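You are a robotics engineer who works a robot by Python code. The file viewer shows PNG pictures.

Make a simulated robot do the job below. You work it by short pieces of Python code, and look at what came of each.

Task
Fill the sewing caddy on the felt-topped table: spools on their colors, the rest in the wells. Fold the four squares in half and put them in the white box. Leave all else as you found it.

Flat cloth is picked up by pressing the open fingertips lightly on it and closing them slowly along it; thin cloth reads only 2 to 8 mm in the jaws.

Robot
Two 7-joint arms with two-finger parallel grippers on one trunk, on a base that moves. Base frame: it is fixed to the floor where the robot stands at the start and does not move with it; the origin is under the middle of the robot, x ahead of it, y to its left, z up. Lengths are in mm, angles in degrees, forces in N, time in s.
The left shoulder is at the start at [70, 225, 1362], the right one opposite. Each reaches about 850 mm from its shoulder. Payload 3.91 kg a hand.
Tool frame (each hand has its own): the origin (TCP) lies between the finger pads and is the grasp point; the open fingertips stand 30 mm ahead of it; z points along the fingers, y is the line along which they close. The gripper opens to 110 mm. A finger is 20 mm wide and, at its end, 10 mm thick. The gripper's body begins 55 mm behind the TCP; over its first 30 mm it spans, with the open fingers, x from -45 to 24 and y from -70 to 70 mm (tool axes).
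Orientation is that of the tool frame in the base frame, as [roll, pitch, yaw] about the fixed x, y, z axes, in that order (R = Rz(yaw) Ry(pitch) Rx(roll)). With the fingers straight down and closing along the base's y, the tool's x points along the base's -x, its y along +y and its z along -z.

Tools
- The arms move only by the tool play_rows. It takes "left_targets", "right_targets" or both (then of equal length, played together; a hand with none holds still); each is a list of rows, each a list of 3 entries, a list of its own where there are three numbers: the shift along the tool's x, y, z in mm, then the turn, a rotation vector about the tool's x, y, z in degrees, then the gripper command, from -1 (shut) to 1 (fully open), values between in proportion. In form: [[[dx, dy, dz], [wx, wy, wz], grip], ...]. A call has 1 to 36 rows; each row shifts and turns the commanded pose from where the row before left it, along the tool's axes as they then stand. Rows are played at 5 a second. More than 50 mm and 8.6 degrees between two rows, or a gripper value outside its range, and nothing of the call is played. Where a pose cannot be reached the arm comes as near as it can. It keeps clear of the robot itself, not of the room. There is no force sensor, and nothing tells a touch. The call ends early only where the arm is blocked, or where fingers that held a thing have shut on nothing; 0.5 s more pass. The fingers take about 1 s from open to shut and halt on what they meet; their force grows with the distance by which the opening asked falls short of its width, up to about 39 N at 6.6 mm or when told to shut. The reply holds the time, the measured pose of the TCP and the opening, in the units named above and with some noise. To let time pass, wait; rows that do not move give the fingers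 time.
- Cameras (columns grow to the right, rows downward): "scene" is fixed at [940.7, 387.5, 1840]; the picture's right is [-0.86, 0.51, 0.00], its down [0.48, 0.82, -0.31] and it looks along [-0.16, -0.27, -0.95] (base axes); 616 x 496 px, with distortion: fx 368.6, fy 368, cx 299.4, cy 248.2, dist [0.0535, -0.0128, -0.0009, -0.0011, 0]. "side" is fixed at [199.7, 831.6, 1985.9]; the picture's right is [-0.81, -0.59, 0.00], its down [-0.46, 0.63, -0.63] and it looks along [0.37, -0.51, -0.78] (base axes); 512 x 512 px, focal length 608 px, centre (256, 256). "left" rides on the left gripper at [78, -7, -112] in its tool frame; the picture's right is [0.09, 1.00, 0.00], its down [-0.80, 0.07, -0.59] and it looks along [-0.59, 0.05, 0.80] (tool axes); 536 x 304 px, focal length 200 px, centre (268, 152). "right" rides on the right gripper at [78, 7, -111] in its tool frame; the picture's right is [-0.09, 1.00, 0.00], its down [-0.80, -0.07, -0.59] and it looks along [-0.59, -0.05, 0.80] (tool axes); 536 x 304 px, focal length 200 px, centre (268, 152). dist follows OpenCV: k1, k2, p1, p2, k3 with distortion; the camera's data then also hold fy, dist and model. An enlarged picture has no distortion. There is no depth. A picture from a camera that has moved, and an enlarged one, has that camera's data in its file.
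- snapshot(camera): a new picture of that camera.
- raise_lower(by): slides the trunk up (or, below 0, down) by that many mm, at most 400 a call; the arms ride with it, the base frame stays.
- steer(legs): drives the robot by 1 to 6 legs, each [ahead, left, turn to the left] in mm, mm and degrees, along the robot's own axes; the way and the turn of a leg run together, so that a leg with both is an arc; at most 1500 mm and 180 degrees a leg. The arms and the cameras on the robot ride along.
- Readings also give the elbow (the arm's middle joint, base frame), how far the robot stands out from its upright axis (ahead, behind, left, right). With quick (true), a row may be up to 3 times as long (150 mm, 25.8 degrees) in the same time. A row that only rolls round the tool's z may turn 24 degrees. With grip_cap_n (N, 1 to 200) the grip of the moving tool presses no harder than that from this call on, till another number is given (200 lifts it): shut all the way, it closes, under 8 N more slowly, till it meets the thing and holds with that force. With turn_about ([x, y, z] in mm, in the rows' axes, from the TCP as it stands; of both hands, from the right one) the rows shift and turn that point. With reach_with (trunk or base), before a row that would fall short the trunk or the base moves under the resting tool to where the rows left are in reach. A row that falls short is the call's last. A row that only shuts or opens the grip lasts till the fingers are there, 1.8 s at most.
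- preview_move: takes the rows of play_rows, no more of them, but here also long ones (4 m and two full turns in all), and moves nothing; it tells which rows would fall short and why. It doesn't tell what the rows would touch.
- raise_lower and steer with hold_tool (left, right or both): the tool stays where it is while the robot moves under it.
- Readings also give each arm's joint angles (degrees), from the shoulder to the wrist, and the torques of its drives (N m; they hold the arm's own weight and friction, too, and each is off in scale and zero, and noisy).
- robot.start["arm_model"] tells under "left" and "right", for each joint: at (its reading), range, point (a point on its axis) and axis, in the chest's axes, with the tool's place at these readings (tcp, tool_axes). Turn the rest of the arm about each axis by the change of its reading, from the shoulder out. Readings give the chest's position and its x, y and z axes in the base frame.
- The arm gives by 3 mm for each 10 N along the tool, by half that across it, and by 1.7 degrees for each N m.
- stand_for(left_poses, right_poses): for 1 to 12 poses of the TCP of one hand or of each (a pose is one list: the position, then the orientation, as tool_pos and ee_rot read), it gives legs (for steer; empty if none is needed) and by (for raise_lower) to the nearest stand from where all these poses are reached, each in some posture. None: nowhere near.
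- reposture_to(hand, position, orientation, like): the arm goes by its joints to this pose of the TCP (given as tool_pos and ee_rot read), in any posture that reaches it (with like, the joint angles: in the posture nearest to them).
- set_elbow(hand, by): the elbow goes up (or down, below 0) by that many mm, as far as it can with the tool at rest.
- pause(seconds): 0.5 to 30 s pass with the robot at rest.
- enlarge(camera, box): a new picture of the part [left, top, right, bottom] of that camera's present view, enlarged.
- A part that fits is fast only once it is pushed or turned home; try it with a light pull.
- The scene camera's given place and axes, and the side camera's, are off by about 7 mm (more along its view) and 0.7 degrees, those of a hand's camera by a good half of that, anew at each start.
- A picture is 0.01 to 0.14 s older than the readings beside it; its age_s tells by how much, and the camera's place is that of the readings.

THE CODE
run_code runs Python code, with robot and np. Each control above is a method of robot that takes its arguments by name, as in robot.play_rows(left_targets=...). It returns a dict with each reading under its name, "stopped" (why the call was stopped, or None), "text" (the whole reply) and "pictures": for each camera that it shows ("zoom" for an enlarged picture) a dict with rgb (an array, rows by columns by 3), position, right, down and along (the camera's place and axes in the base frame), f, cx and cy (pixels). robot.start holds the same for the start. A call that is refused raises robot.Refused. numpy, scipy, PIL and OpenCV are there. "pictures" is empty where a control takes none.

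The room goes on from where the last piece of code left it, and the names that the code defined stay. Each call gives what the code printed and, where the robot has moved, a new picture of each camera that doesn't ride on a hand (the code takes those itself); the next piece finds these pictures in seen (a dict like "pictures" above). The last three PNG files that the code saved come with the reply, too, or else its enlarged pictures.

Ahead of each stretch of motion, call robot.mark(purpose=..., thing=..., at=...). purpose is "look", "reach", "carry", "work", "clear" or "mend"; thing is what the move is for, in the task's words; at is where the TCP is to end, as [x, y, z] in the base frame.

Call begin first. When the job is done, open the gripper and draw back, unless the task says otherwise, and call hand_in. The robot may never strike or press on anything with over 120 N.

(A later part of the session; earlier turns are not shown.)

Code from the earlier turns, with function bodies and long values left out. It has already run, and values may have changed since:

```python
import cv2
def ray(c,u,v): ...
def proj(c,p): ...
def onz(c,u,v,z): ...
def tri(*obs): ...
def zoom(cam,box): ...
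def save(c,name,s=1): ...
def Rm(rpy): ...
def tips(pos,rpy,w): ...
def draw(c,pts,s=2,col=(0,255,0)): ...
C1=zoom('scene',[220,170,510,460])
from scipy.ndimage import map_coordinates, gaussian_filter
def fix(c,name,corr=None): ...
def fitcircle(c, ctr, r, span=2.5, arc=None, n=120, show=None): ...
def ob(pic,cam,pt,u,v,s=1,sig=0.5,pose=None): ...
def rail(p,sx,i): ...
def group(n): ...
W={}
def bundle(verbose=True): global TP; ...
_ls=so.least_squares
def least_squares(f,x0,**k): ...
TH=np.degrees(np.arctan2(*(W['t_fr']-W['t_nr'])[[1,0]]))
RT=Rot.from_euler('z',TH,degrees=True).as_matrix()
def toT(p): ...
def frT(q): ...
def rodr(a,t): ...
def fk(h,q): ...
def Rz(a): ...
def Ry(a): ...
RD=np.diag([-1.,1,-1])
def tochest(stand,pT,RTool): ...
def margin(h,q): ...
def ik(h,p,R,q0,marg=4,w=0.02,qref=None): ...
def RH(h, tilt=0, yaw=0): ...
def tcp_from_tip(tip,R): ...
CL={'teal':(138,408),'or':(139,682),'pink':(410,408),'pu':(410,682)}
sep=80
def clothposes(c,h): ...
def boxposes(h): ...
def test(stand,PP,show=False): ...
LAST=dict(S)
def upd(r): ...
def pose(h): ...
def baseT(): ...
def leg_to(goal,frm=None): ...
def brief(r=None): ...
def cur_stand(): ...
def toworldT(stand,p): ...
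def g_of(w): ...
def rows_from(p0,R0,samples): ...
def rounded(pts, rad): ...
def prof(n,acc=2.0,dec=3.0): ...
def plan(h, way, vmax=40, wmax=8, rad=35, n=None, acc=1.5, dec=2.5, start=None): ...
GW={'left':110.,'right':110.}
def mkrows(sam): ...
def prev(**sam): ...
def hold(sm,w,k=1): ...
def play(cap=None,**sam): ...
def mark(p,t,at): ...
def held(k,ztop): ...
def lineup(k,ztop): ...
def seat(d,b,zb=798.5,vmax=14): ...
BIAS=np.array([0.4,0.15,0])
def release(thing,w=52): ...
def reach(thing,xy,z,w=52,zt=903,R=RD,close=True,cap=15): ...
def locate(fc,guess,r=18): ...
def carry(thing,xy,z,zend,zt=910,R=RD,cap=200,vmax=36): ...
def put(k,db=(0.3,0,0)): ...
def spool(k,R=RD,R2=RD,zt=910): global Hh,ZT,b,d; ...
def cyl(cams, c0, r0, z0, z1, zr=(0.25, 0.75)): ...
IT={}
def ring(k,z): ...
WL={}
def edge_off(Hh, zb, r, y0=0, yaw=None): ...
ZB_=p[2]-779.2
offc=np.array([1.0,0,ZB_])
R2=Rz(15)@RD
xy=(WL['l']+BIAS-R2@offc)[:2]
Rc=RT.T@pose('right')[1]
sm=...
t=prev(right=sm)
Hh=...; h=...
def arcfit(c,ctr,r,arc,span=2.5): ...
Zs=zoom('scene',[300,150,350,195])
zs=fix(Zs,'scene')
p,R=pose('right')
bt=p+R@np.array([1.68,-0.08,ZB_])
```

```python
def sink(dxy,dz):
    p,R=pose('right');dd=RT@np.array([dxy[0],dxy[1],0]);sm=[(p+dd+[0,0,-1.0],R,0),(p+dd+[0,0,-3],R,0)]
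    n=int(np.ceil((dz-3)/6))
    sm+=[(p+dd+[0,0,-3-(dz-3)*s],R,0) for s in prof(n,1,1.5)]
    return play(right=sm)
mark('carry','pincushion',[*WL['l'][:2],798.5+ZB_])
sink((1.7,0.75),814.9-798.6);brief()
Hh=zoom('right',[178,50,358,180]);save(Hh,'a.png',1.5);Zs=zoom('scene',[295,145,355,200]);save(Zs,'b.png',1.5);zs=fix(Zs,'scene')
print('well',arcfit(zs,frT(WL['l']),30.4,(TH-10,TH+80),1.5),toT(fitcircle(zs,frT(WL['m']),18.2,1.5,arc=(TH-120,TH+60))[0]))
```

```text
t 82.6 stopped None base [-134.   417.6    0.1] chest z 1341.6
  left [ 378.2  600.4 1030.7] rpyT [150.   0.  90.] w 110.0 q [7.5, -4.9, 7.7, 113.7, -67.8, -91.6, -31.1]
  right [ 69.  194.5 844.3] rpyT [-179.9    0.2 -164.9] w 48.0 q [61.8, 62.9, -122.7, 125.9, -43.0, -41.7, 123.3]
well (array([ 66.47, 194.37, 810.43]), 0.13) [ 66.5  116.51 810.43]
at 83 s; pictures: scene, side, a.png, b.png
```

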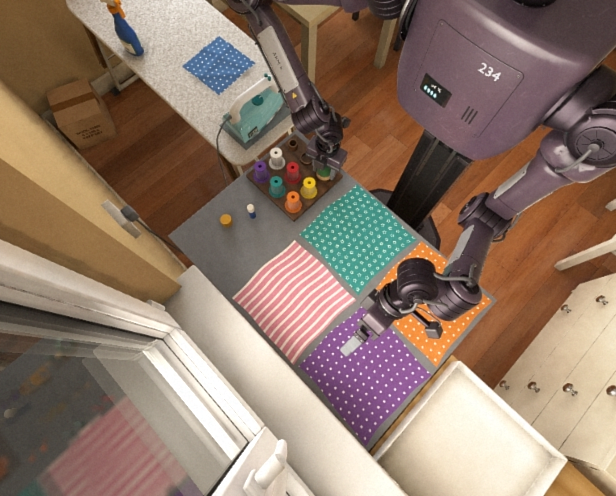

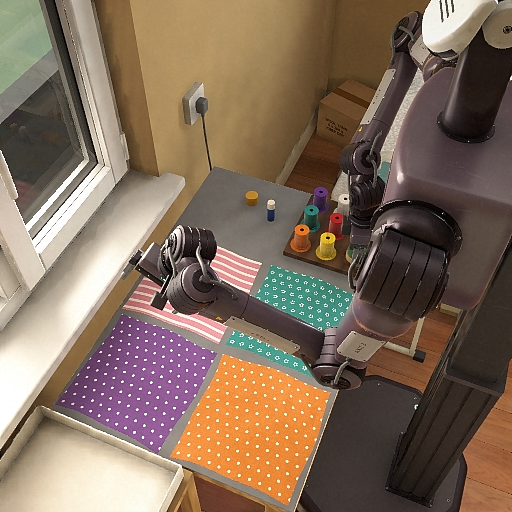

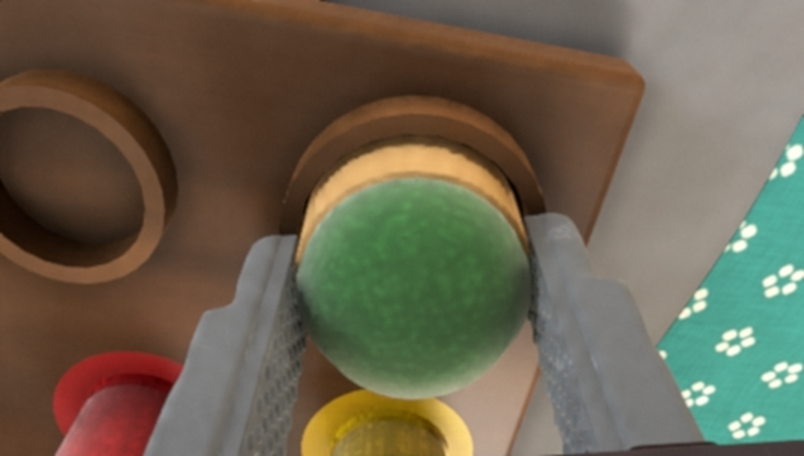

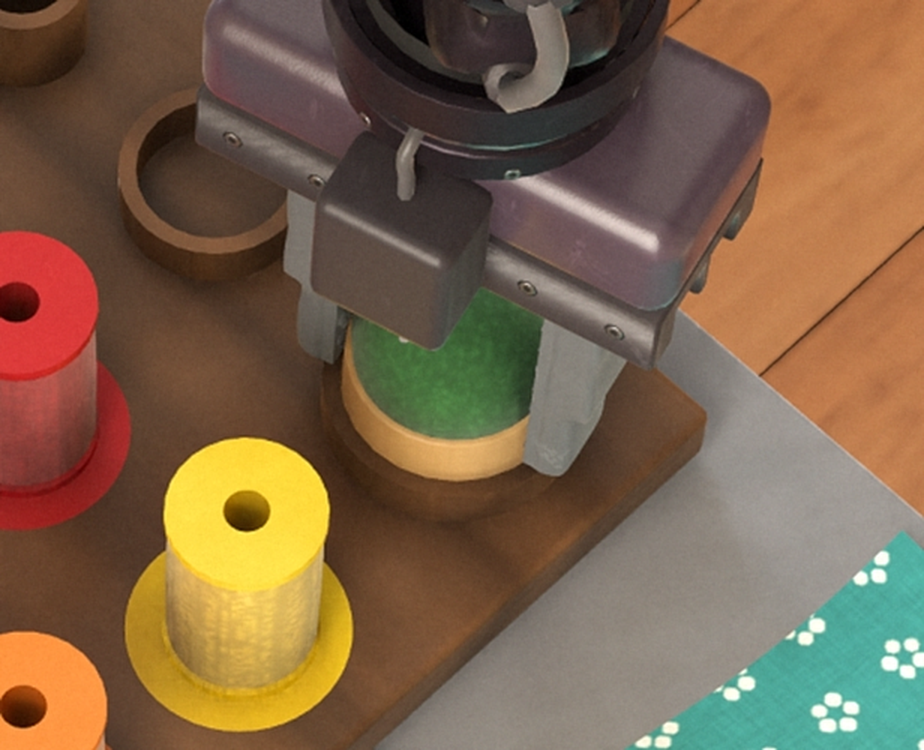

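```python
release('pincushion',64)
ok=reach('wax block',IT['wax'][0]+BIAS[:2],823.5,w=52,R=Rz(10)@RD,cap=200,zt=903);brief()
if ok:
    Hh=zoom('right',[188,70,348,190]);p,R=pose('right');ZB_=p[2]-779.2;eo=edge_off(Hh,ZB_,17);print(eo,R.T@(frT([*IT['wax'][0]+BIAS[:2],779.2])-p));save(Hh,'a.png',1.5)
    if 30<LAST['right_width']<34:
        offc=np.array([eo[0][0],0,ZB_]);R2=Rz(10)@RD
        if carry('wax block',(WL['m']+BIAS-R2@offc)[:2],810.4+4+ZB_,798.5+ZB_,zt=914,R=R2,vmax=38):
            brief();Hh=zoom('right',[188,50,348,170]);save(Hh,'a.png',1.5);h=fix(Hh,'right');p,R=pose('right');eo=edge_off(Hh,ZB_,17);bt=p+R@np.array([*eo[0],ZB_])
            print('hand: item',toT(bt),eo,'well',arcfit(h,frT(WL['m']),22.4,(TH+10+110,TH+10+250),1.8))
            Zs=zoom('scene',[285,135,335,180]);zs=fix(Zs,'scene');save(Zs,'b.png',1.5)
            print('scene: item',arcfit(zs,bt,17,(TH-10,TH+80)),'well',arcfit(zs,frT(WL['m']),18.2,(TH-10,TH+80),1.2))
```

```text
t 87.6 stopped None base [-134.1  417.6    0.1] chest z 1341.6
  left [ 378.2  600.5 1030.6] rpyT [150.   0.  90.] w 110.0 q [7.3, -5.1, 7.8, 114.0, -67.9, -91.7, -31.2]
  right [391.6  93.1 823.3] rpyT [-179.9   -0.3 -169.7] w 31.6 q [71.3, 38.6, -111.2, 60.6, -54.4, 2.3, 105.2]
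(array([-0.48,  0.04]), np.float64(0.0316275692151784)) [ 0.34 -0.31 44.1 ]
t 91.2 stopped None base [-134.1  417.6    0.1] chest z 1341.5
  left [ 378.1  600.3 1030.6] rpyT [150.   0.  90.] w 110.0 q [7.6, -4.9, 7.8, 113.6, -67.9, -91.6, -31.1]
  right [ 65.8 118.  856.9] rpyT [ 179.8    0.2 -170.3] w 31.6 q [61.9, 82.4, -121.6, 127.0, -37.6, -34.6, 108.5]
hand: item [ 66.1  118.19 812.8 ] (array([-0.19,  0.02]), np.float64(0.03148311003362636)) well (array([ 67.03, 116.37, 810.43]), 0.2)
scene: item (array([ 64.99, 118.08, 812.8 ]), 0.03) well (array([ 66.61, 116.45, 810.43]), 0.05)
at 91 s; pictures: scene, side, a.png, b.png
```

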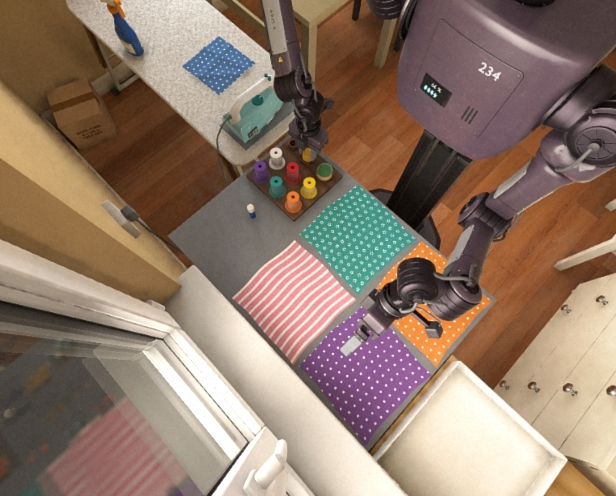

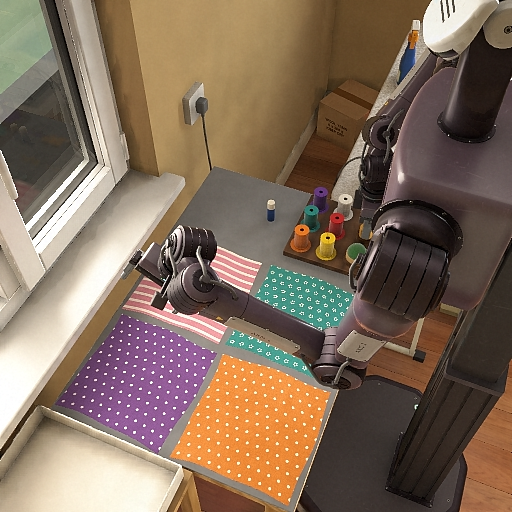

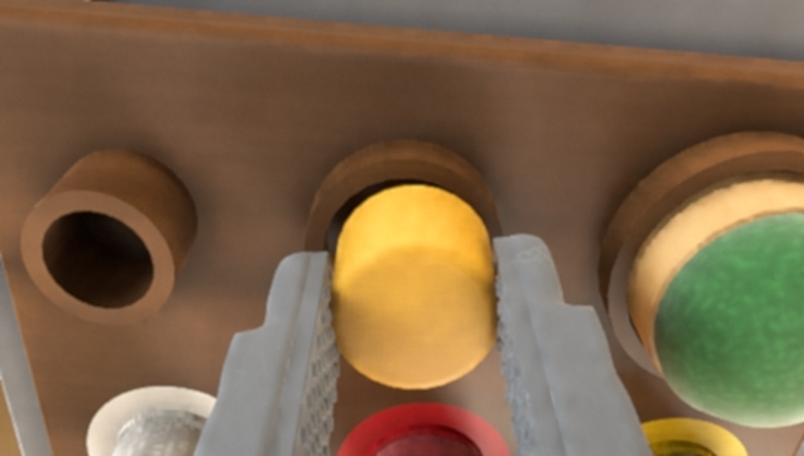

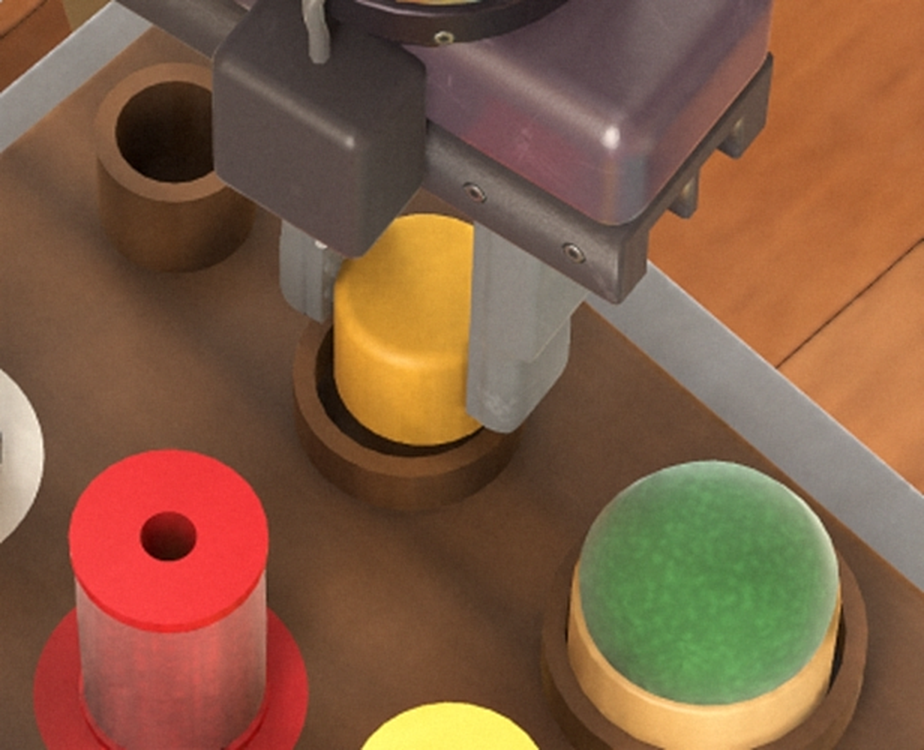

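```python
def sink(dxy,dz):
    p,R=pose('right');dd=RT@np.array([dxy[0],dxy[1],0]);sm=[(p+dd+[0,0,-0.5],R,0),(p+dd+[0,0,-2.5],R,0)]
    n=int(np.ceil((dz-2.5)/6))
    sm+=[(p+dd+[0,0,-2.5-(dz-2.5)*s],R,0) for s in prof(n,1,1.5)]
    return play(right=sm)
mark('carry','wax block',[*WL['m'][:2],798.5+ZB_])
sink((1.2,-1.75),812.8-798.6);brief()
Hh=zoom('right',[188,50,348,170]);save(Hh,'a.png',1.5);Zs=zoom('scene',[285,135,335,180]);save(Zs,'b.png',1.5);zs=fix(Zs,'scene')
print(edge_off(Hh,ZB_-12,17))
```

```text
t 92.4 stopped None base [-134.1  417.6    0.1] chest z 1341.6
  left [ 378.2  600.4 1030.7] rpyT [150.   0.  90.] w 110.0 q [7.6, -5.0, 7.8, 113.7, -67.9, -91.6, -31.1]
  right [ 67.1 116.2 843.1] rpyT [ 179.8    0.2 -170.3] w 31.6 q [60.4, 80.4, -122.0, 124.4, -35.0, -34.2, 107.5]
(array([-0.16,  0.06]), np.float64(0.07116620391484574))
at 92 s; pictures: scene, side, a.png, b.png
```

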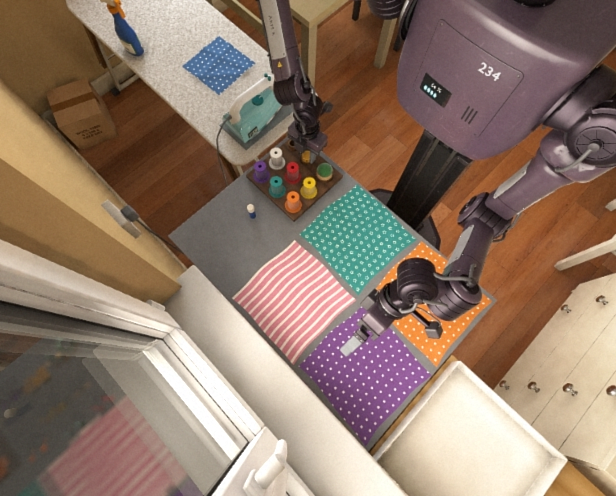

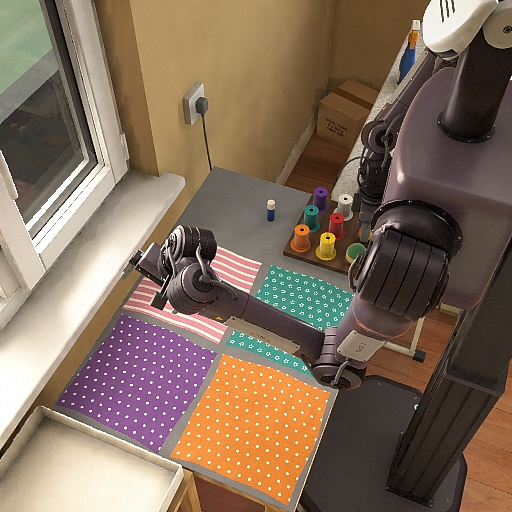

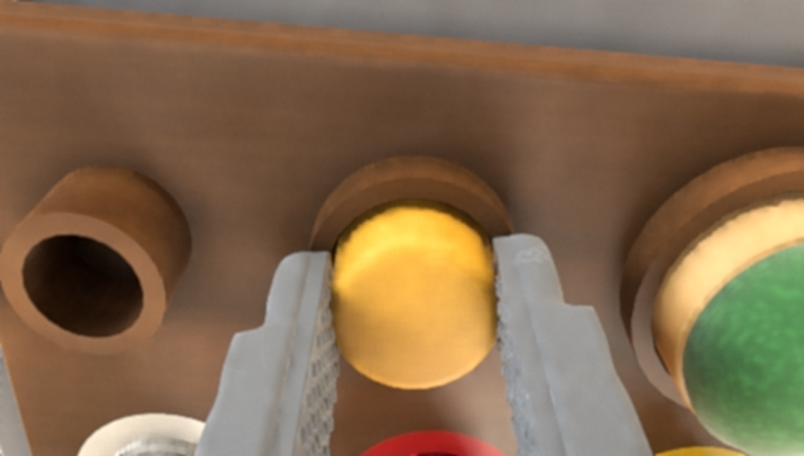

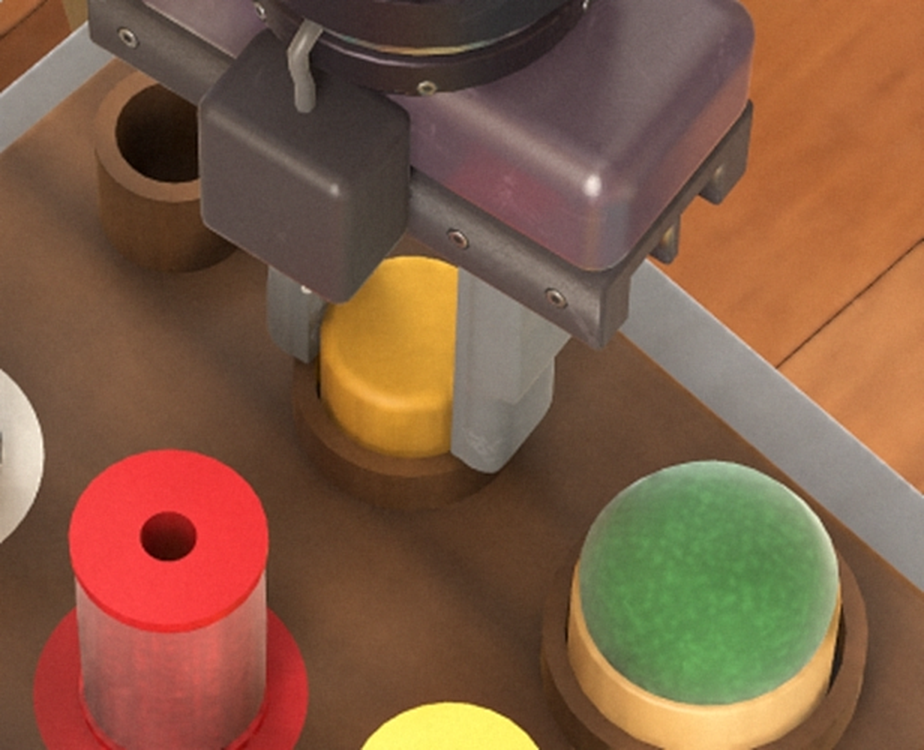

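```python
release('wax block',46)
ok=reach('glue stick',IT['glue'][0]+BIAS[:2],838.0,w=42,R=Rz(5)@RD,cap=200,zt=903);brief()
if ok:
    Hh=zoom('right',[208,70,328,170]);p,R=pose('right');ZB_=p[2]-779.2;eo=edge_off(Hh,ZB_,10);print(eo,R.T@(frT([*IT['glue'][0]+BIAS[:2],779.2])-p));save(Hh,'a.png',1.5)
    if 16<LAST['right_width']<21:
        offc=np.array([eo[0][0],0,ZB_]);R2=Rz(5)@RD
        if carry('glue stick',(WL['s']+BIAS-R2@offc)[:2],822.2+5+ZB_,798.5+ZB_,zt=928,R=R2,vmax=38):
            brief();Hh=zoom('right',[208,70,328,170]);save(Hh,'a.png',1.5);h=fix(Hh,'right');p,R=pose('right');eo=edge_off(Hh,ZB_,10);bt=p+R@np.array([*eo[0],ZB_])
            print('hand: item',toT(bt),eo,'well',arcfit(h,frT(WL['s']),15.4,(TH+5+110,TH+5+250),1.8))
            Zs=zoom('scene',[270,120,320,165]);zs=fix(Zs,'scene');save(Zs,'b.png',1.5)
            print('scene: item',arcfit(zs,bt,10,(TH-10,TH+80)),'well',arcfit(zs,frT(WL['s']),11.2,(TH-10,TH+80),1.2))
```

```text
t 96.9 stopped None base [-134.   417.6    0.1] chest z 1342.3
  left [ 378.2  600.5 1030.5] rpyT [150.   0.  90.] w 110.0 q [7.4, -4.8, 7.7, 113.9, -68.0, -91.5, -30.9]
  right [319.4 131.8 837.5] rpyT [ 179.9   -0.1 -175. ] w 18.7 q [70.6, 48.7, -108.7, 84.4, -55.4, -9.6, 119.9]
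(array([-0.13,  0.01]), np.float64(0.020285652477626925)) [ 0.07 -0.23 58.3 ]
t 100.1 stopped None base [-134.1  417.6    0.1] chest z 1341.3
  left [ 377.9  600.3 1030.7] rpyT [150.   0.  90.] w 110.0 q [7.6, -5.0, 7.8, 113.6, -67.7, -91.6, -31.3]
  right [ 65.4  53.1 885.4] rpyT [-179.8    0.3 -175. ] w 18.7 q [66.3, 97.8, -119.4, 127.6, -41.9, -26.7, 101.9]
hand: item [ 65.57  52.79 827.1 ] (array([ 0.19, -0.08]), np.float64(0.013846775420942592)) well (array([ 67.21,  52.28, 822.17]), 0.05)
scene: item (array([ 64.94,  53.22, 827.1 ]), 0.03) well (array([ 66.59,  52.57, 822.17]), 0.04)
at 100 s; pictures: scene, side, a.png, b.png
```

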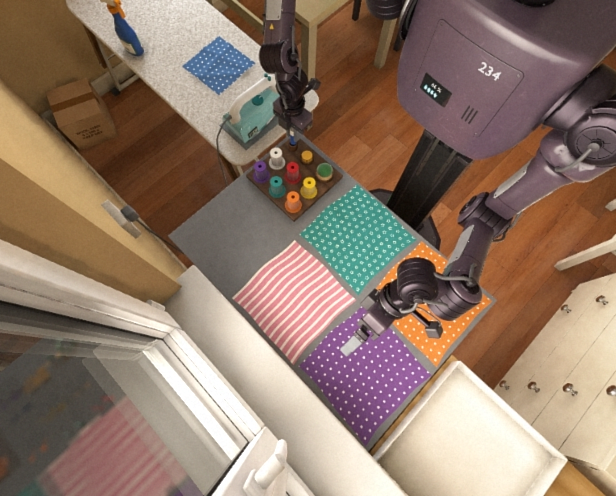

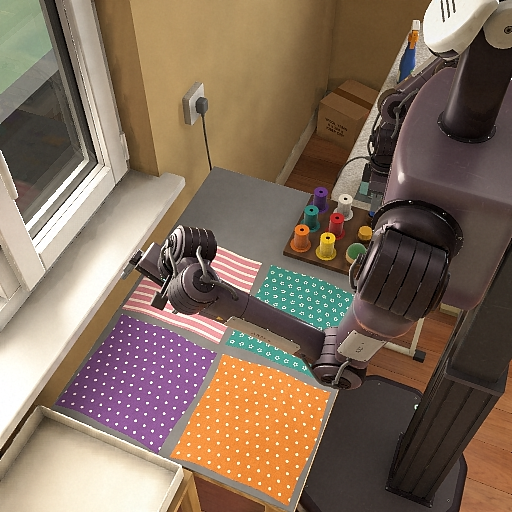

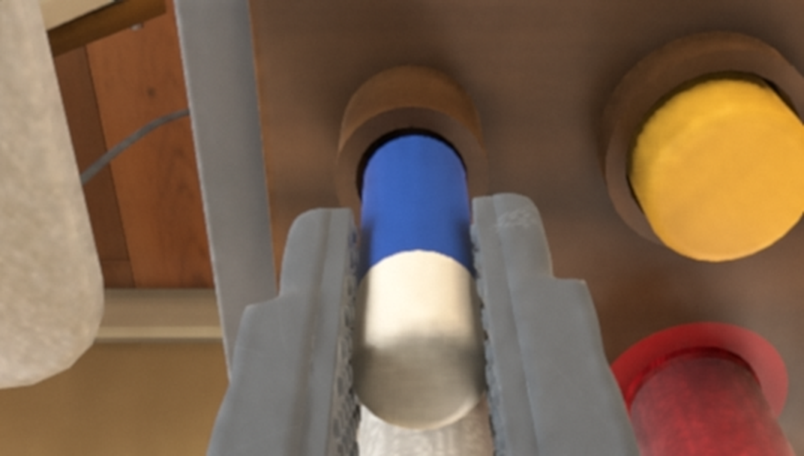

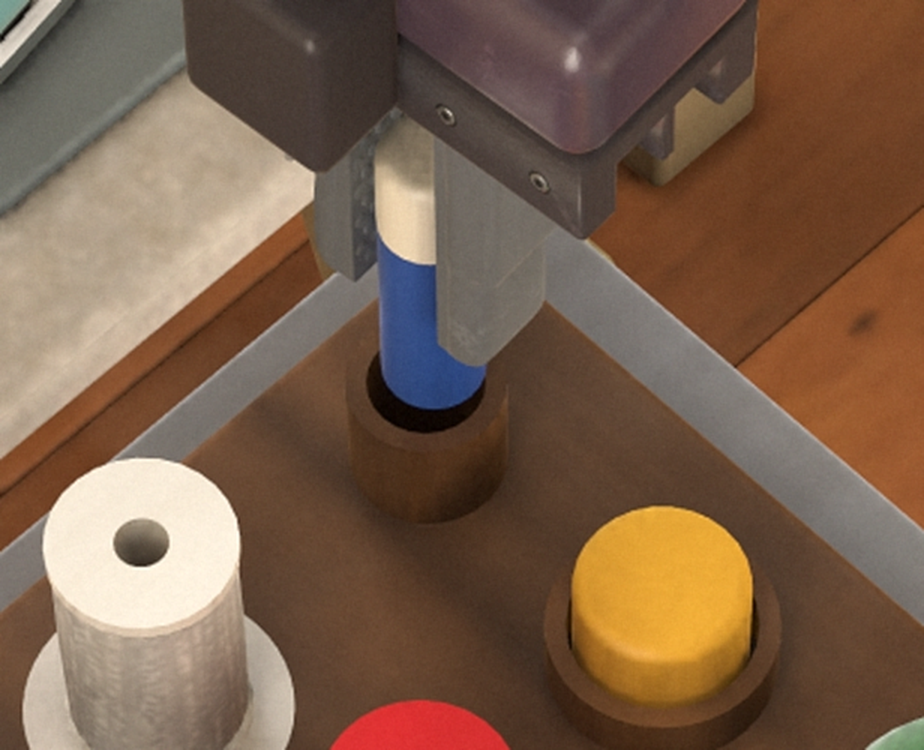

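```python
mark('carry','glue stick',[*WL['s'][:2],798.5+ZB_])
sink((1.6,-0.6),827.1-798.6);brief()
Hh=zoom('right',[208,70,328,170]);save(Hh,'a.png',1.5);Zs=zoom('scene',[240,120,350,225]);save(Zs,'b.png',1.5)
```

```text
t 101.9 stopped None base [-134.   417.6    0.1] chest z 1341.4
  left [ 377.9  600.5 1030.7] rpyT [149.9   0.   90. ] w 110.0 q [7.6, -5.0, 7.8, 113.7, -67.7, -91.6, -31.3]
  right [ 67.9  52.1 857.6] rpyT [-179.7    0.2 -175. ] w 18.7 q [63.8, 92.4, -121.6, 122.8, -36.2, -26.7, 101.4]
at 102 s; pictures: scene, side, a.png, b.png
```

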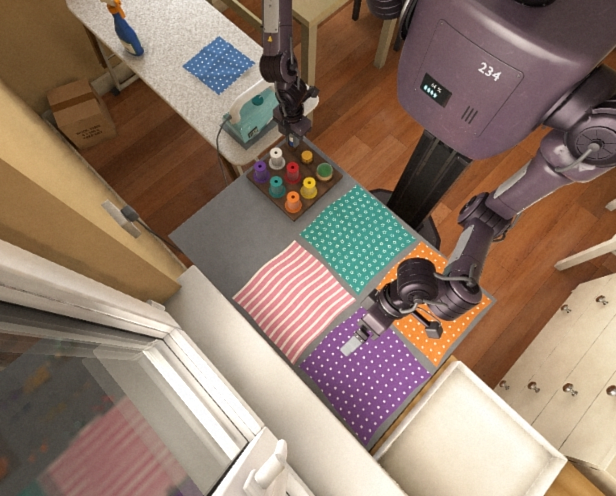

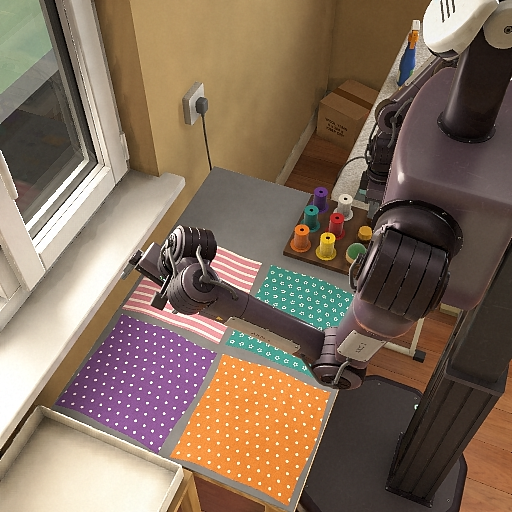

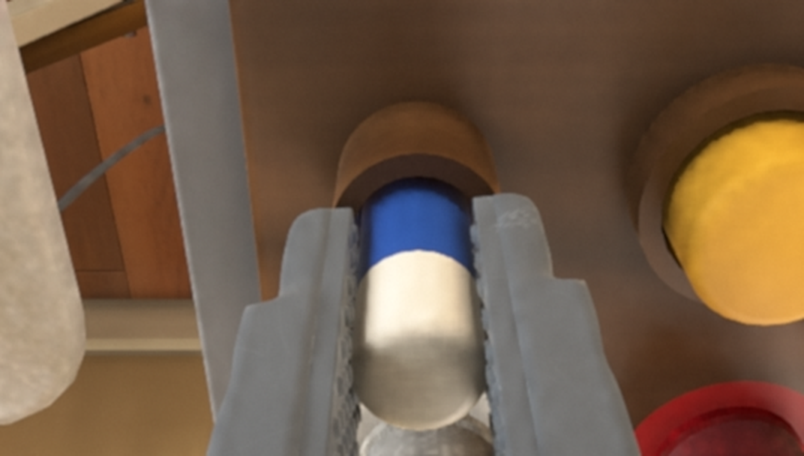

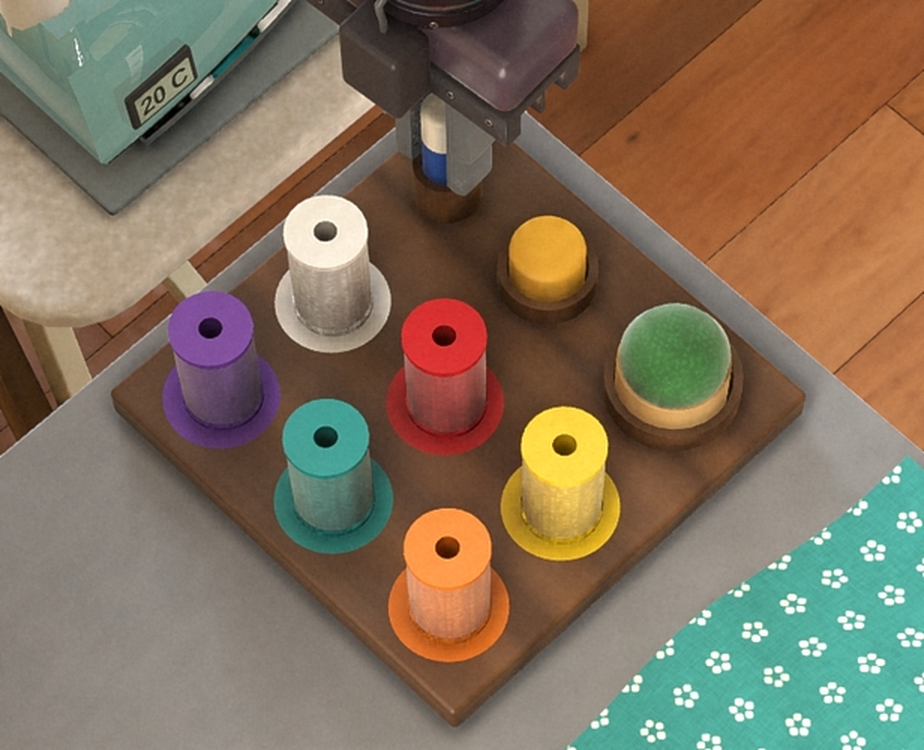

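```python
def top(c,u0,u1,v0,v1,z,s=2):
    # top-down view: far = up, left = left
    vv,uu=np.meshgrid(np.arange(v1,v0,-1/s),np.arange(u1,u0,-1/s));P=frT(np.c_[uu.ravel(),vv.ravel(),np.full(uu.size,z)])
    uv=proj(c,P)-.5;return cv2.remap(c['rgb'],uv[:,0].reshape(uu.shape).astype('f4'),uv[:,1].reshape(uu.shape).astype('f4'),cv2.INTER_CUBIC)
def grid(im,u0,u1,v0,v1,s=2,step=50):
    im=im.copy()
    for u in range(int(np.ceil(u0/step))*step,int(u1),step):
        y=int((u1-u)*s);cv2.line(im,(0,y),(12,y),(0,0,255),1);cv2.putText(im,str(u),(14,y+4),0,.4,(0,0,255),1)
    for v in range(int(np.ceil(v0/step))*step,int(v1),step):
        x=int((v1-v)*s);cv2.line(im,(x,0),(x,12),(0,0,255),1);cv2.putText(im,str(v),(x-12,24),0,.4,(0,0,255),1)
        for u in range(int(np.ceil(u0/step))*step,int(u1),step): cv2.circle(im,(x,int((u1-u)*s)),1,(0,0,255),-1)
    return im
f1=fix(C1,'scene');im=top(f1,-10,560,260,830,779.4);save(grid(im,-10,560,260,830),'a.png')
hsv=cv2.cvtColor(im,cv2.COLOR_RGB2HSV);m=((hsv[...,1]>60)|(hsv[...,2]>200)).astype('u1');m=cv2.morphologyEx(m,cv2.MORPH_CLOSE,np.ones((5,5)))
CLM={}
for k,c in CL.items():
    out=[]
    for dv in(-115,-80,-40,0,40,80,115):
        x=int((830-c[1]-dv)*2);y=int((560-c[0])*2);a=y
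        while a>0 and m[a,x]:a-=1
        b_=y
        while b_<m.shape[0]-1 and m[b_,x]:b_+=1
        out.append((c[1]+dv,560-b_/2+.25,560-a/2-.25,560-(a+b_)/4))
    y=int((560-c[0])*2);x=int((830-c[1])*2);a=b_=x
    while a>0 and m[y,a]:a-=1
    while b_<m.shape[1]-1 and m[y,b_]:b_+=1
    print(k,out,'v',830-b_/2,830-a/2)
def boxposes(h):
    s=sep if h=='left' else -sep
    return [((455,985+s,950),RH(h,40)),((460,985+s,885),RH(h,40)),((340,985+s,800),RH(h,35)),((300,985+s,900),RH(h,25))]
for stand in [(-270,760,12,1240),(-280,800,12,1240),(-275,760,18,1240),(-270,720,20,1240),(-280,850,8,1240),(-280,800,12,1200)]:
    print(stand,np.hypot(stand[0]-45,stand[1]-765).round(0),'box',test(stand,boxposes),'or',test(stand,lambda h:clothposes(CL['or'],h)))
```

```text
teal [(293, 7.25, 259.25, 133.25), (328, 7.25, 257.25, 132.25), (368, 5.75, 258.75, 132.25), (408, 5.75, 262.25, 134.0), (448, 11.25, 266.25, 138.75), (488, 18.25, 267.75, 143.0), (523, 18.75, 270.25, 144.5)] v 272.5 531.0
or [(567, 9.75, 266.75, 138.25), (602, 7.25, 262.25, 134.75), (642, -9.25, 261.25, 126.0), (682, -9.25, 265.75, 128.25), (722, 7.75, 266.25, 137.0), (762, 10.75, 265.25, 138.0), (797, 12.75, 266.75, 139.75)] v 544.5 806.5
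pink [(293, 281.75, 537.75, 409.75), (328, 281.75, 534.75, 408.25), (368, 277.25, 534.75, 406.0), (408, 276.75, 537.75, 407.25), (448, 280.75, 538.25, 409.5), (488, 285.25, 538.25, 411.75), (523, 285.25, 517.75, 401.5)] v 271.0 532.0
pu [(567, 278.25, 529.25, 403.75), (602, 278.75, 527.75, 403.25), (642, 277.25, 531.25, 404.25), (682, 277.75, 532.25, 405.0), (722, 283.25, 516.25, 399.75), (762, 288.25, 539.25, 413.75), (797, 291.25, 543.25, 417.25)] v 547.0 804.0
(-270, 760, 12, 1240) 315.0 box [(0, 57), (0, 50), (0, 76), (0, 87), (0, 49), (0, 42), (0, 62), (0, 71)] or [(0, 76), (0, 105), (0, 112), (0, 139)]
(-280, 800, 12, 1240) 327.0 box [(0, 54), (0, 47), (0, 74), (0, 86), (0, 54), (0, 48), (0, 68), (0, 78)] or [(0, 66), (0, 97), (0, 110), (0, 138)]
(-275, 760, 18, 1240) 320.0 box [(0, 43), (0, 33), (0, 67), (0, 79), (0, 57), (0, 50), (0, 68), (0, 78)] or [(0, 67), (0, 99), (0, 115), (18, 139)]
(-270, 720, 20, 1240) 318.0 box [(0, 38), (0, 26), (0, 64), (0, 76), (0, 52), (0, 45), (0, 63), (0, 72)] or [(0, 72), (0, 103), (0, 116), (21, 139)]
(-280, 850, 8, 1240) 336.0 box [(0, 61), (0, 54), (0, 79), (0, 90), (0, 58), (0, 52), (0, 72), (0, 83)] or [(0, 59), (0, 91), (0, 107), (0, 135)]
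(-280, 800, 12, 1200) 327.0 box [(0, 56), (0, 50), (0, 78), (0, 88), (0, 57), (0, 51), (0, 73), (0, 81)] or [(0, 72), (0, 98), (0, 116), (4, 139)]
at 102 s; pictures: a.png
```

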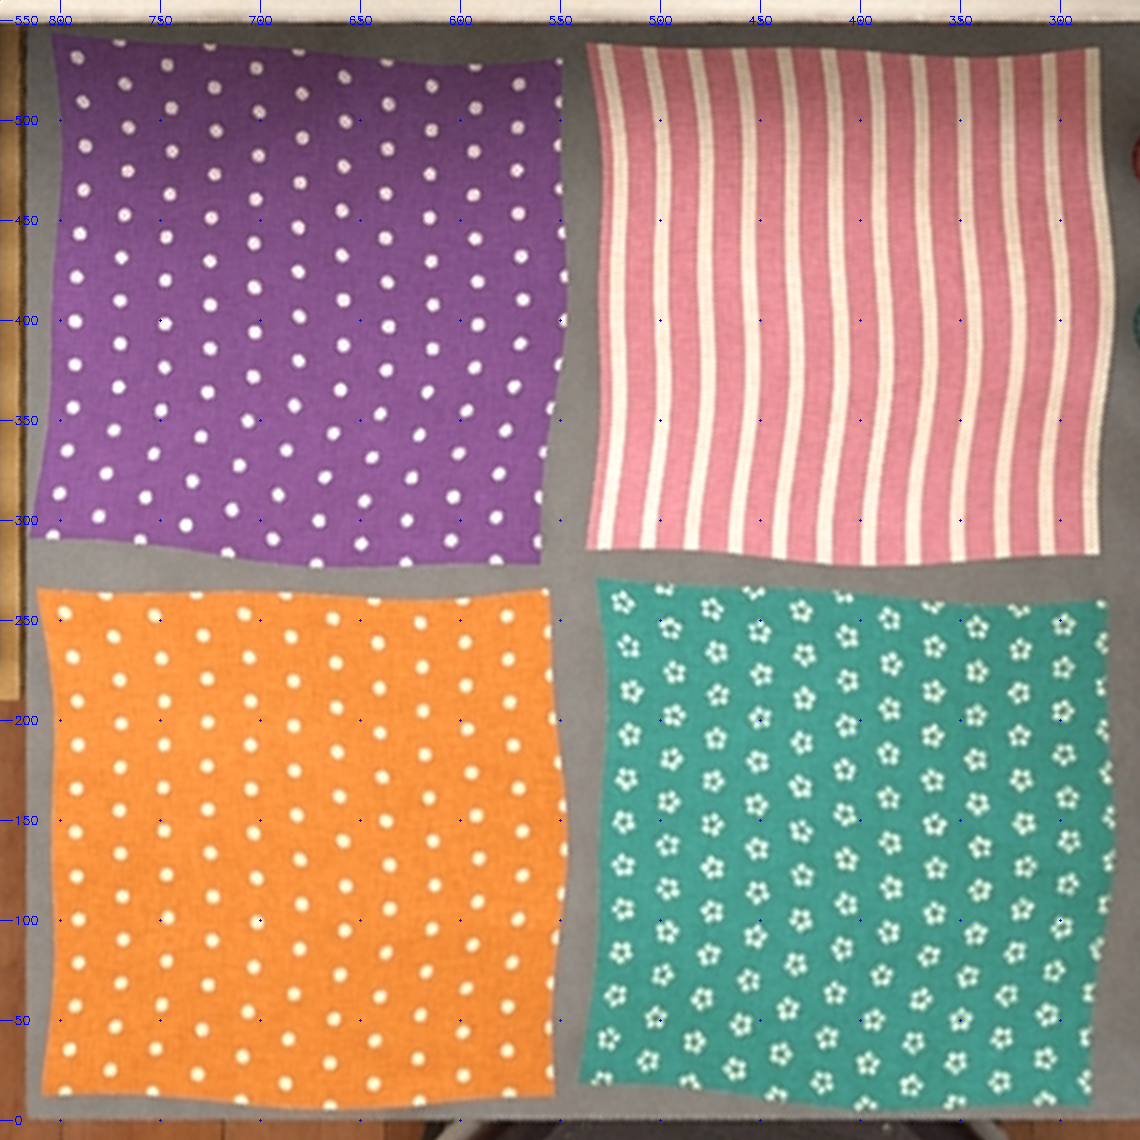

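```python
CC={}
for k in CL:
    c={j:toT(W[k+'_'+j])[:2] for j in('nr','fr','nl','fl')};ctr=sum(c.values())/4
    a=(c['nl']+c['fl']-c['nr']-c['fr']);b_=(c['fl']+c['fr']-c['nl']-c['nr'])
    CC[k]=(ctr,(np.degrees(np.arctan2(-a[0],a[1]))+np.degrees(np.arctan2(b_[1],b_[0])))/2);print(k,CC[k])
SEP=78
def HP(h,ctr,yaw,ztip,tilt=0,w=0,sep=None):
    s=(SEP if sep is None else sep)*(1 if h=='left' else -1);R=RH(h,tilt,yaw)
    tip=np.array([ctr[0],ctr[1],ztip])+Rz(yaw)@np.array([0,s,0.])
    return (tcp_from_tip(tip,R),R,w)
def plan2(wl,wr,**k):
    n=max(len(plan('left',wl,**k)),len(plan('right',wr,**k)));return dict(left=plan('left',wl,n=n,**k),right=plan('right',wr,n=n,**k))
ctr,yw=CC['teal'];p=toT(pose('right')[0]);Rc=RT.T@pose('right')[1];GW['right']=40.
WO=60
wr=[((p[0],p[1],925),Rc,40),HP('right',ctr,yw,893,0,WO),HP('right',ctr,yw,790,0,WO)]
wl=[HP('left',ctr,yw,880,0,WO),HP('left',ctr,yw,790,0,WO)]
sm=plan2(wl,wr,rad=25);print(len(sm['left']),prev(**sm))
GW['right']=0.
```

```text
teal (array([138.85, 408.16]), np.float64(-2.062595166220114))
or (array([138.99, 682.39]), np.float64(0.43509107366913097))
pink (array([410.87, 408.47]), np.float64(-0.18677936579369236))
pu (array([410.17, 682.45]), np.float64(-2.3446609721895113))
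17 every row is in reach
at 102 s; pictures: scene, side
```

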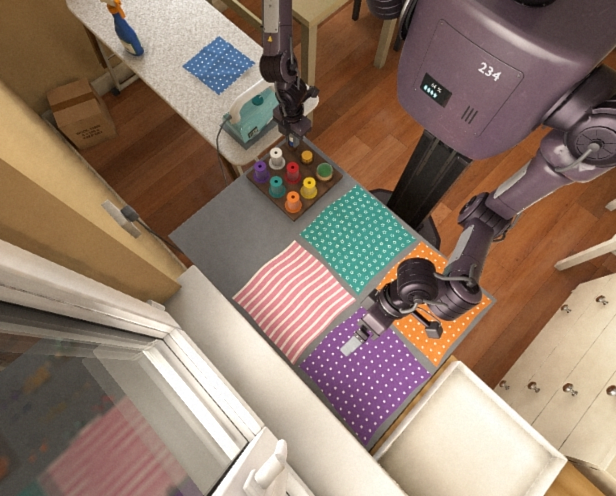

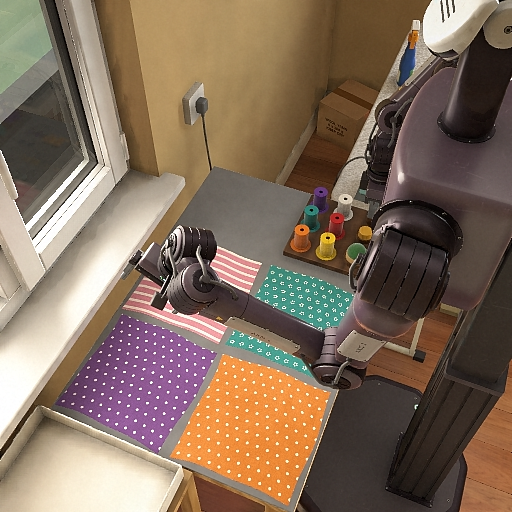

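```python
GW['right']=40.
def cont(sm,wl,wr,**k):
    st={h:sm[h][-1] for h in sm};n=max(len(plan('left',wl,start=st['left'],**k)),len(plan('right',wr,start=st['right'],**k)))
    return dict(left=sm['left']+plan('left',wl,n=n,start=st['left'],**k),right=sm['right']+plan('right',wr,n=n,start=st['right'],**k))
for ways in ([((ctr,yw,777,0)),((ctr,yw,890,0)),((ctr+[40,0],yw,950,20))],[((ctr,yw,777,0)),((ctr,yw,950,0))],[((ctr,yw,777,0)),((ctr,yw,880,0)),((ctr+[100,20],0,950,30))]):
    s2=cont(sm,[HP('left',*w) for w in ways],[HP('right',*w) for w in ways],vmax=48,acc=0,dec=0);print(len(s2['left']),prev(**s2))
GW['right']=0.
```

```text
Traceback (most recent call last):
  File "code47", line 6, in <module>
    s2=cont(sm,[HP('left',*w) for w in ways],[HP('right',*w) for w in ways],vmax=48,acc=0,dec=0);print(len(s2['left']),prev(**s2))
  File "code47", line 3, in cont
    st={h:sm[h][-1] for h in sm};n=max(len(plan('left',wl,start=st['left'],**k)),len(plan('right',wr,start=st['right'],**k)))
                                           ~~~~^^^^^^^^^^^^^^^^^^^^^^^^^^^^^^^^
  File "code20", line 32, in plan
    while np.diff(np.concatenate([[0],prof(n,acc,dec)])).max()*c[-1]>1.0: n+=1
                                      ~~~~^^^^^^^^^^^
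  File "code20", line 21, in prof
    t=(np.arange(n)+.5);v=np.minimum(1,np.minimum(t/acc if acc else 9,(n-t)/dec if dec else 9));s=np.cumsum(v);return s/s[-1]
                                       ~~~~~~~~~~^^^^^^^^^^^^^^^^^^^^^^^^^^^^^^^^^^^^^^^^^^^^^
<run_path>.BrokenOff: this piece has run for an hour
at 102 s; pictures: none, as the robot has not moved
```

```python
def prof(n,acc=2.0,dec=3.0):
    assert n<200
    t=(np.arange(n)+.5);v=np.minimum(1,np.minimum(t/max(acc,1e-3),(n-t)/max(dec,1e-3)));s=np.cumsum(v);return s/s[-1]
GW['right']=40.
for ways in ([((ctr,yw,777,0)),((ctr,yw,890,0)),((ctr+[40,0],yw,950,20))],[((ctr,yw,777,0)),((ctr,yw,950,0))],[((ctr,yw,777,0)),((ctr,yw,880,0)),((ctr+[100,20],0,950,30))]):
    s2=cont(sm,[HP('left',*w) for w in ways],[HP('right',*w) for w in ways],vmax=48,acc=0,dec=0);print(len(s2['left']),prev(**s2))
GW['right']=0.
```

```text
22 every row is in reach
21 every row is in reach
23 every row is in reach
at 102 s; pictures: scene, side
```

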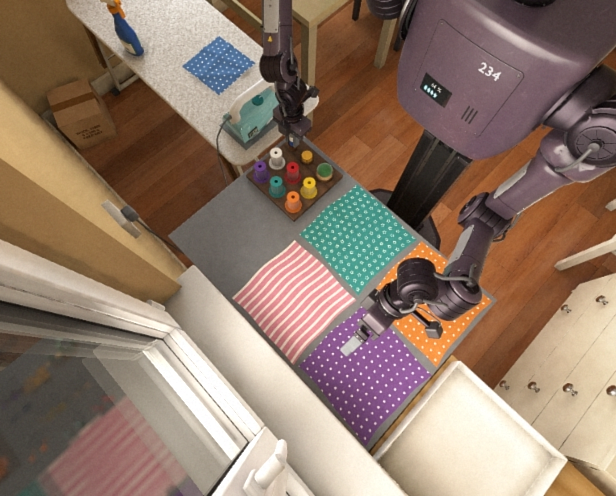

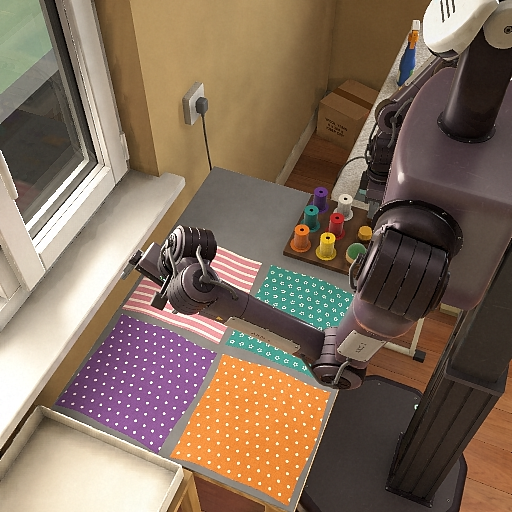

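```python
release('glue stick',40)
p=toT(pose('right')[0]);Rc=RT.T@pose('right')[1]
wr=[((p[0],p[1],925),Rc,40),HP('right',ctr,yw,893,0,WO),HP('right',ctr,yw,786,0,WO)]
wl=[HP('left',ctr,yw,880,0,WO),HP('left',ctr,yw,786,0,WO)]
sm=plan2(wl,wr,rad=25,dec=3.5);t=prev(**sm);print(len(sm['left']),t)
if t=='every row is in reach':
    mark('reach','teal square',HP('right',ctr,yw,778)[0]);play(**sm);brief()
    save(zoom('left',[148,40,388,200]),'a.png',1.5);save(zoom('right',[148,40,388,200]),'b.png',1.5);save(zoom('scene',[240,120,430,300]),'c.png',2)
```

```text
18 every row is in reach
t 107.3 stopped None base [-134.1  417.6    0.1] chest z 1340.5
  left [142.2 486.  815.7] rpyT [-179.9    0.    87.9] w 60.5 q [-13.8, 12.6, -28.1, 104.8, -51.3, -84.5, -10.5]
  right [136.5 330.8 816.6] rpyT [-180.     0.1  -92.1] w 58.9 q [64.9, 26.9, -118.9, 106.9, -56.0, -32.6, 77.8]
at 107 s; pictures: scene, side, a.png, b.png, c.png
```

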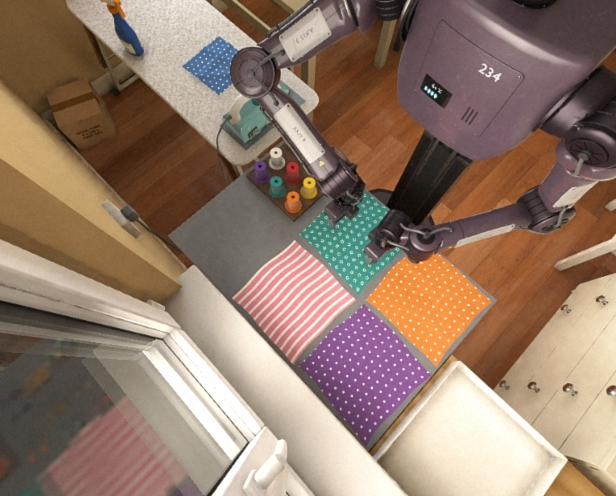

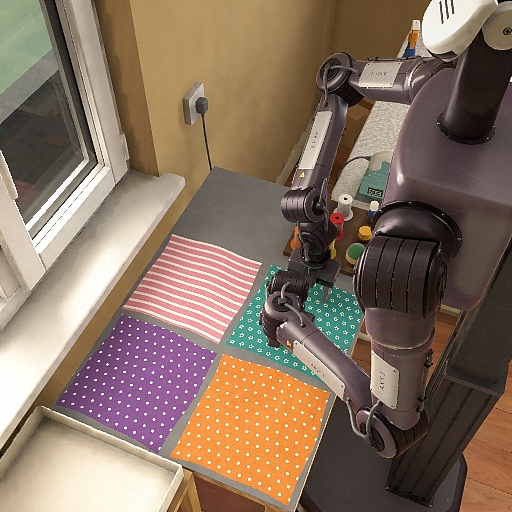

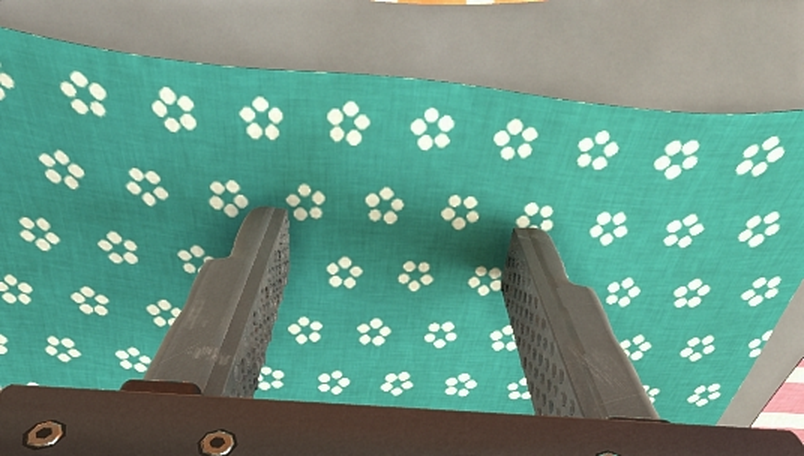

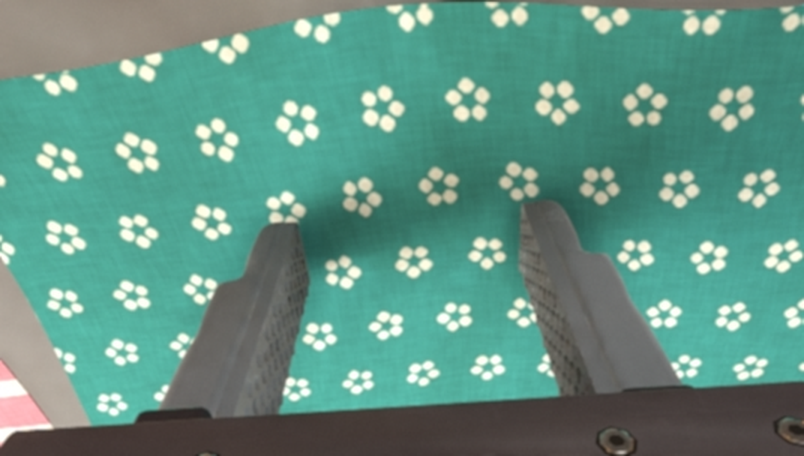

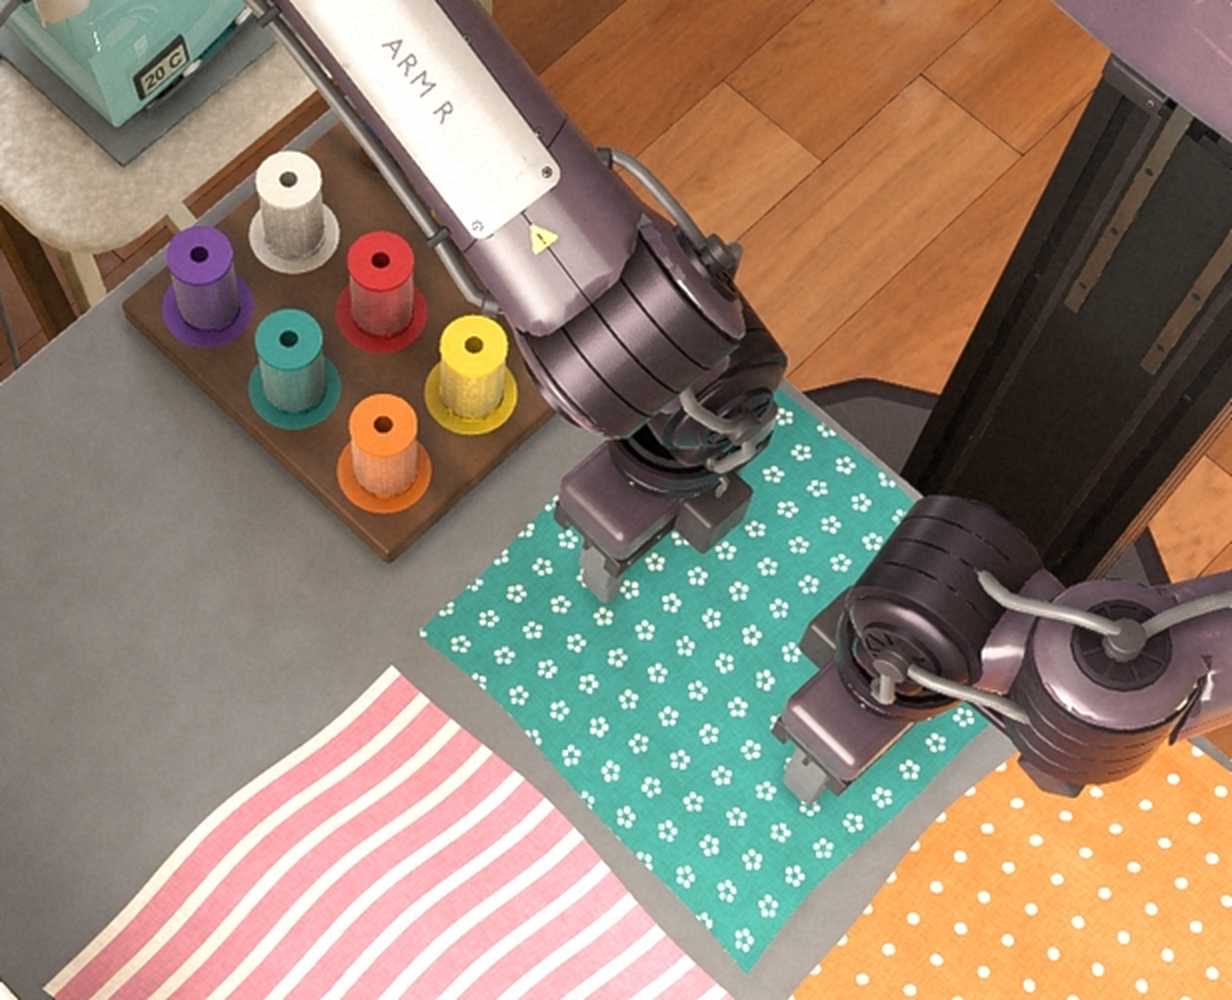

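```python
def force(h,t0,t1,q):
    pp,RR,P,A=fk(h,np.array(q));J=np.cross(A,pp-P)/1000
    return np.linalg.lstsq(J[:6],(np.array(t0)-np.array(t1))[:6],rcond=None)[0]
T0={h:LAST[h+'_joint torques'] for h in('left','right')}
sm=plan2([HP('left',ctr,yw,776.8,0,WO)],[HP('right',ctr,yw,776.8,0,WO)],vmax=5,acc=1,dec=1.5);print(len(sm['left']))
play(**sm);brief()
for h in T0: print(h,T0[h],LAST[h+'_joint torques'],force(h,T0[h],LAST[h+'_joint torques'],LAST[h+'_joint angles']))
save(zoom('left',[178,70,358,190]),'a.png',1.5);save(zoom('right',[178,70,358,190]),'b.png',1.5)
```

```text
4
t 108.8 stopped None base [-134.   417.6    0.1] chest z 1340.7
  left [142.2 486.  811.2] rpyT [180.    0.1  87.9] w 58.9 q [-13.0, 13.4, -29.1, 103.8, -50.7, -83.3, -10.2]
  right [136.5 330.5 811.3] rpyT [-180.     0.1  -92.1] w 58.9 q [64.3, 26.7, -119.0, 105.7, -55.2, -32.6, 76.8]
left [2.21, -1.2, 0.42, 7.18, 0.08, 0.09, -0.12] [-0.44, -0.51, 0.75, 3.75, 0.08, 0.26, -0.18] [-0.05  1.02 10.86]
right [12.18, -0.09, 6.39, 3.9, 0.07, 0.0, 0.08] [8.59, -0.98, 4.0, 2.34, 0.57, 0.24, 0.07] [ 1.05 -3.41 15.58]
at 109 s; pictures: scene, side, a.png, b.png
```

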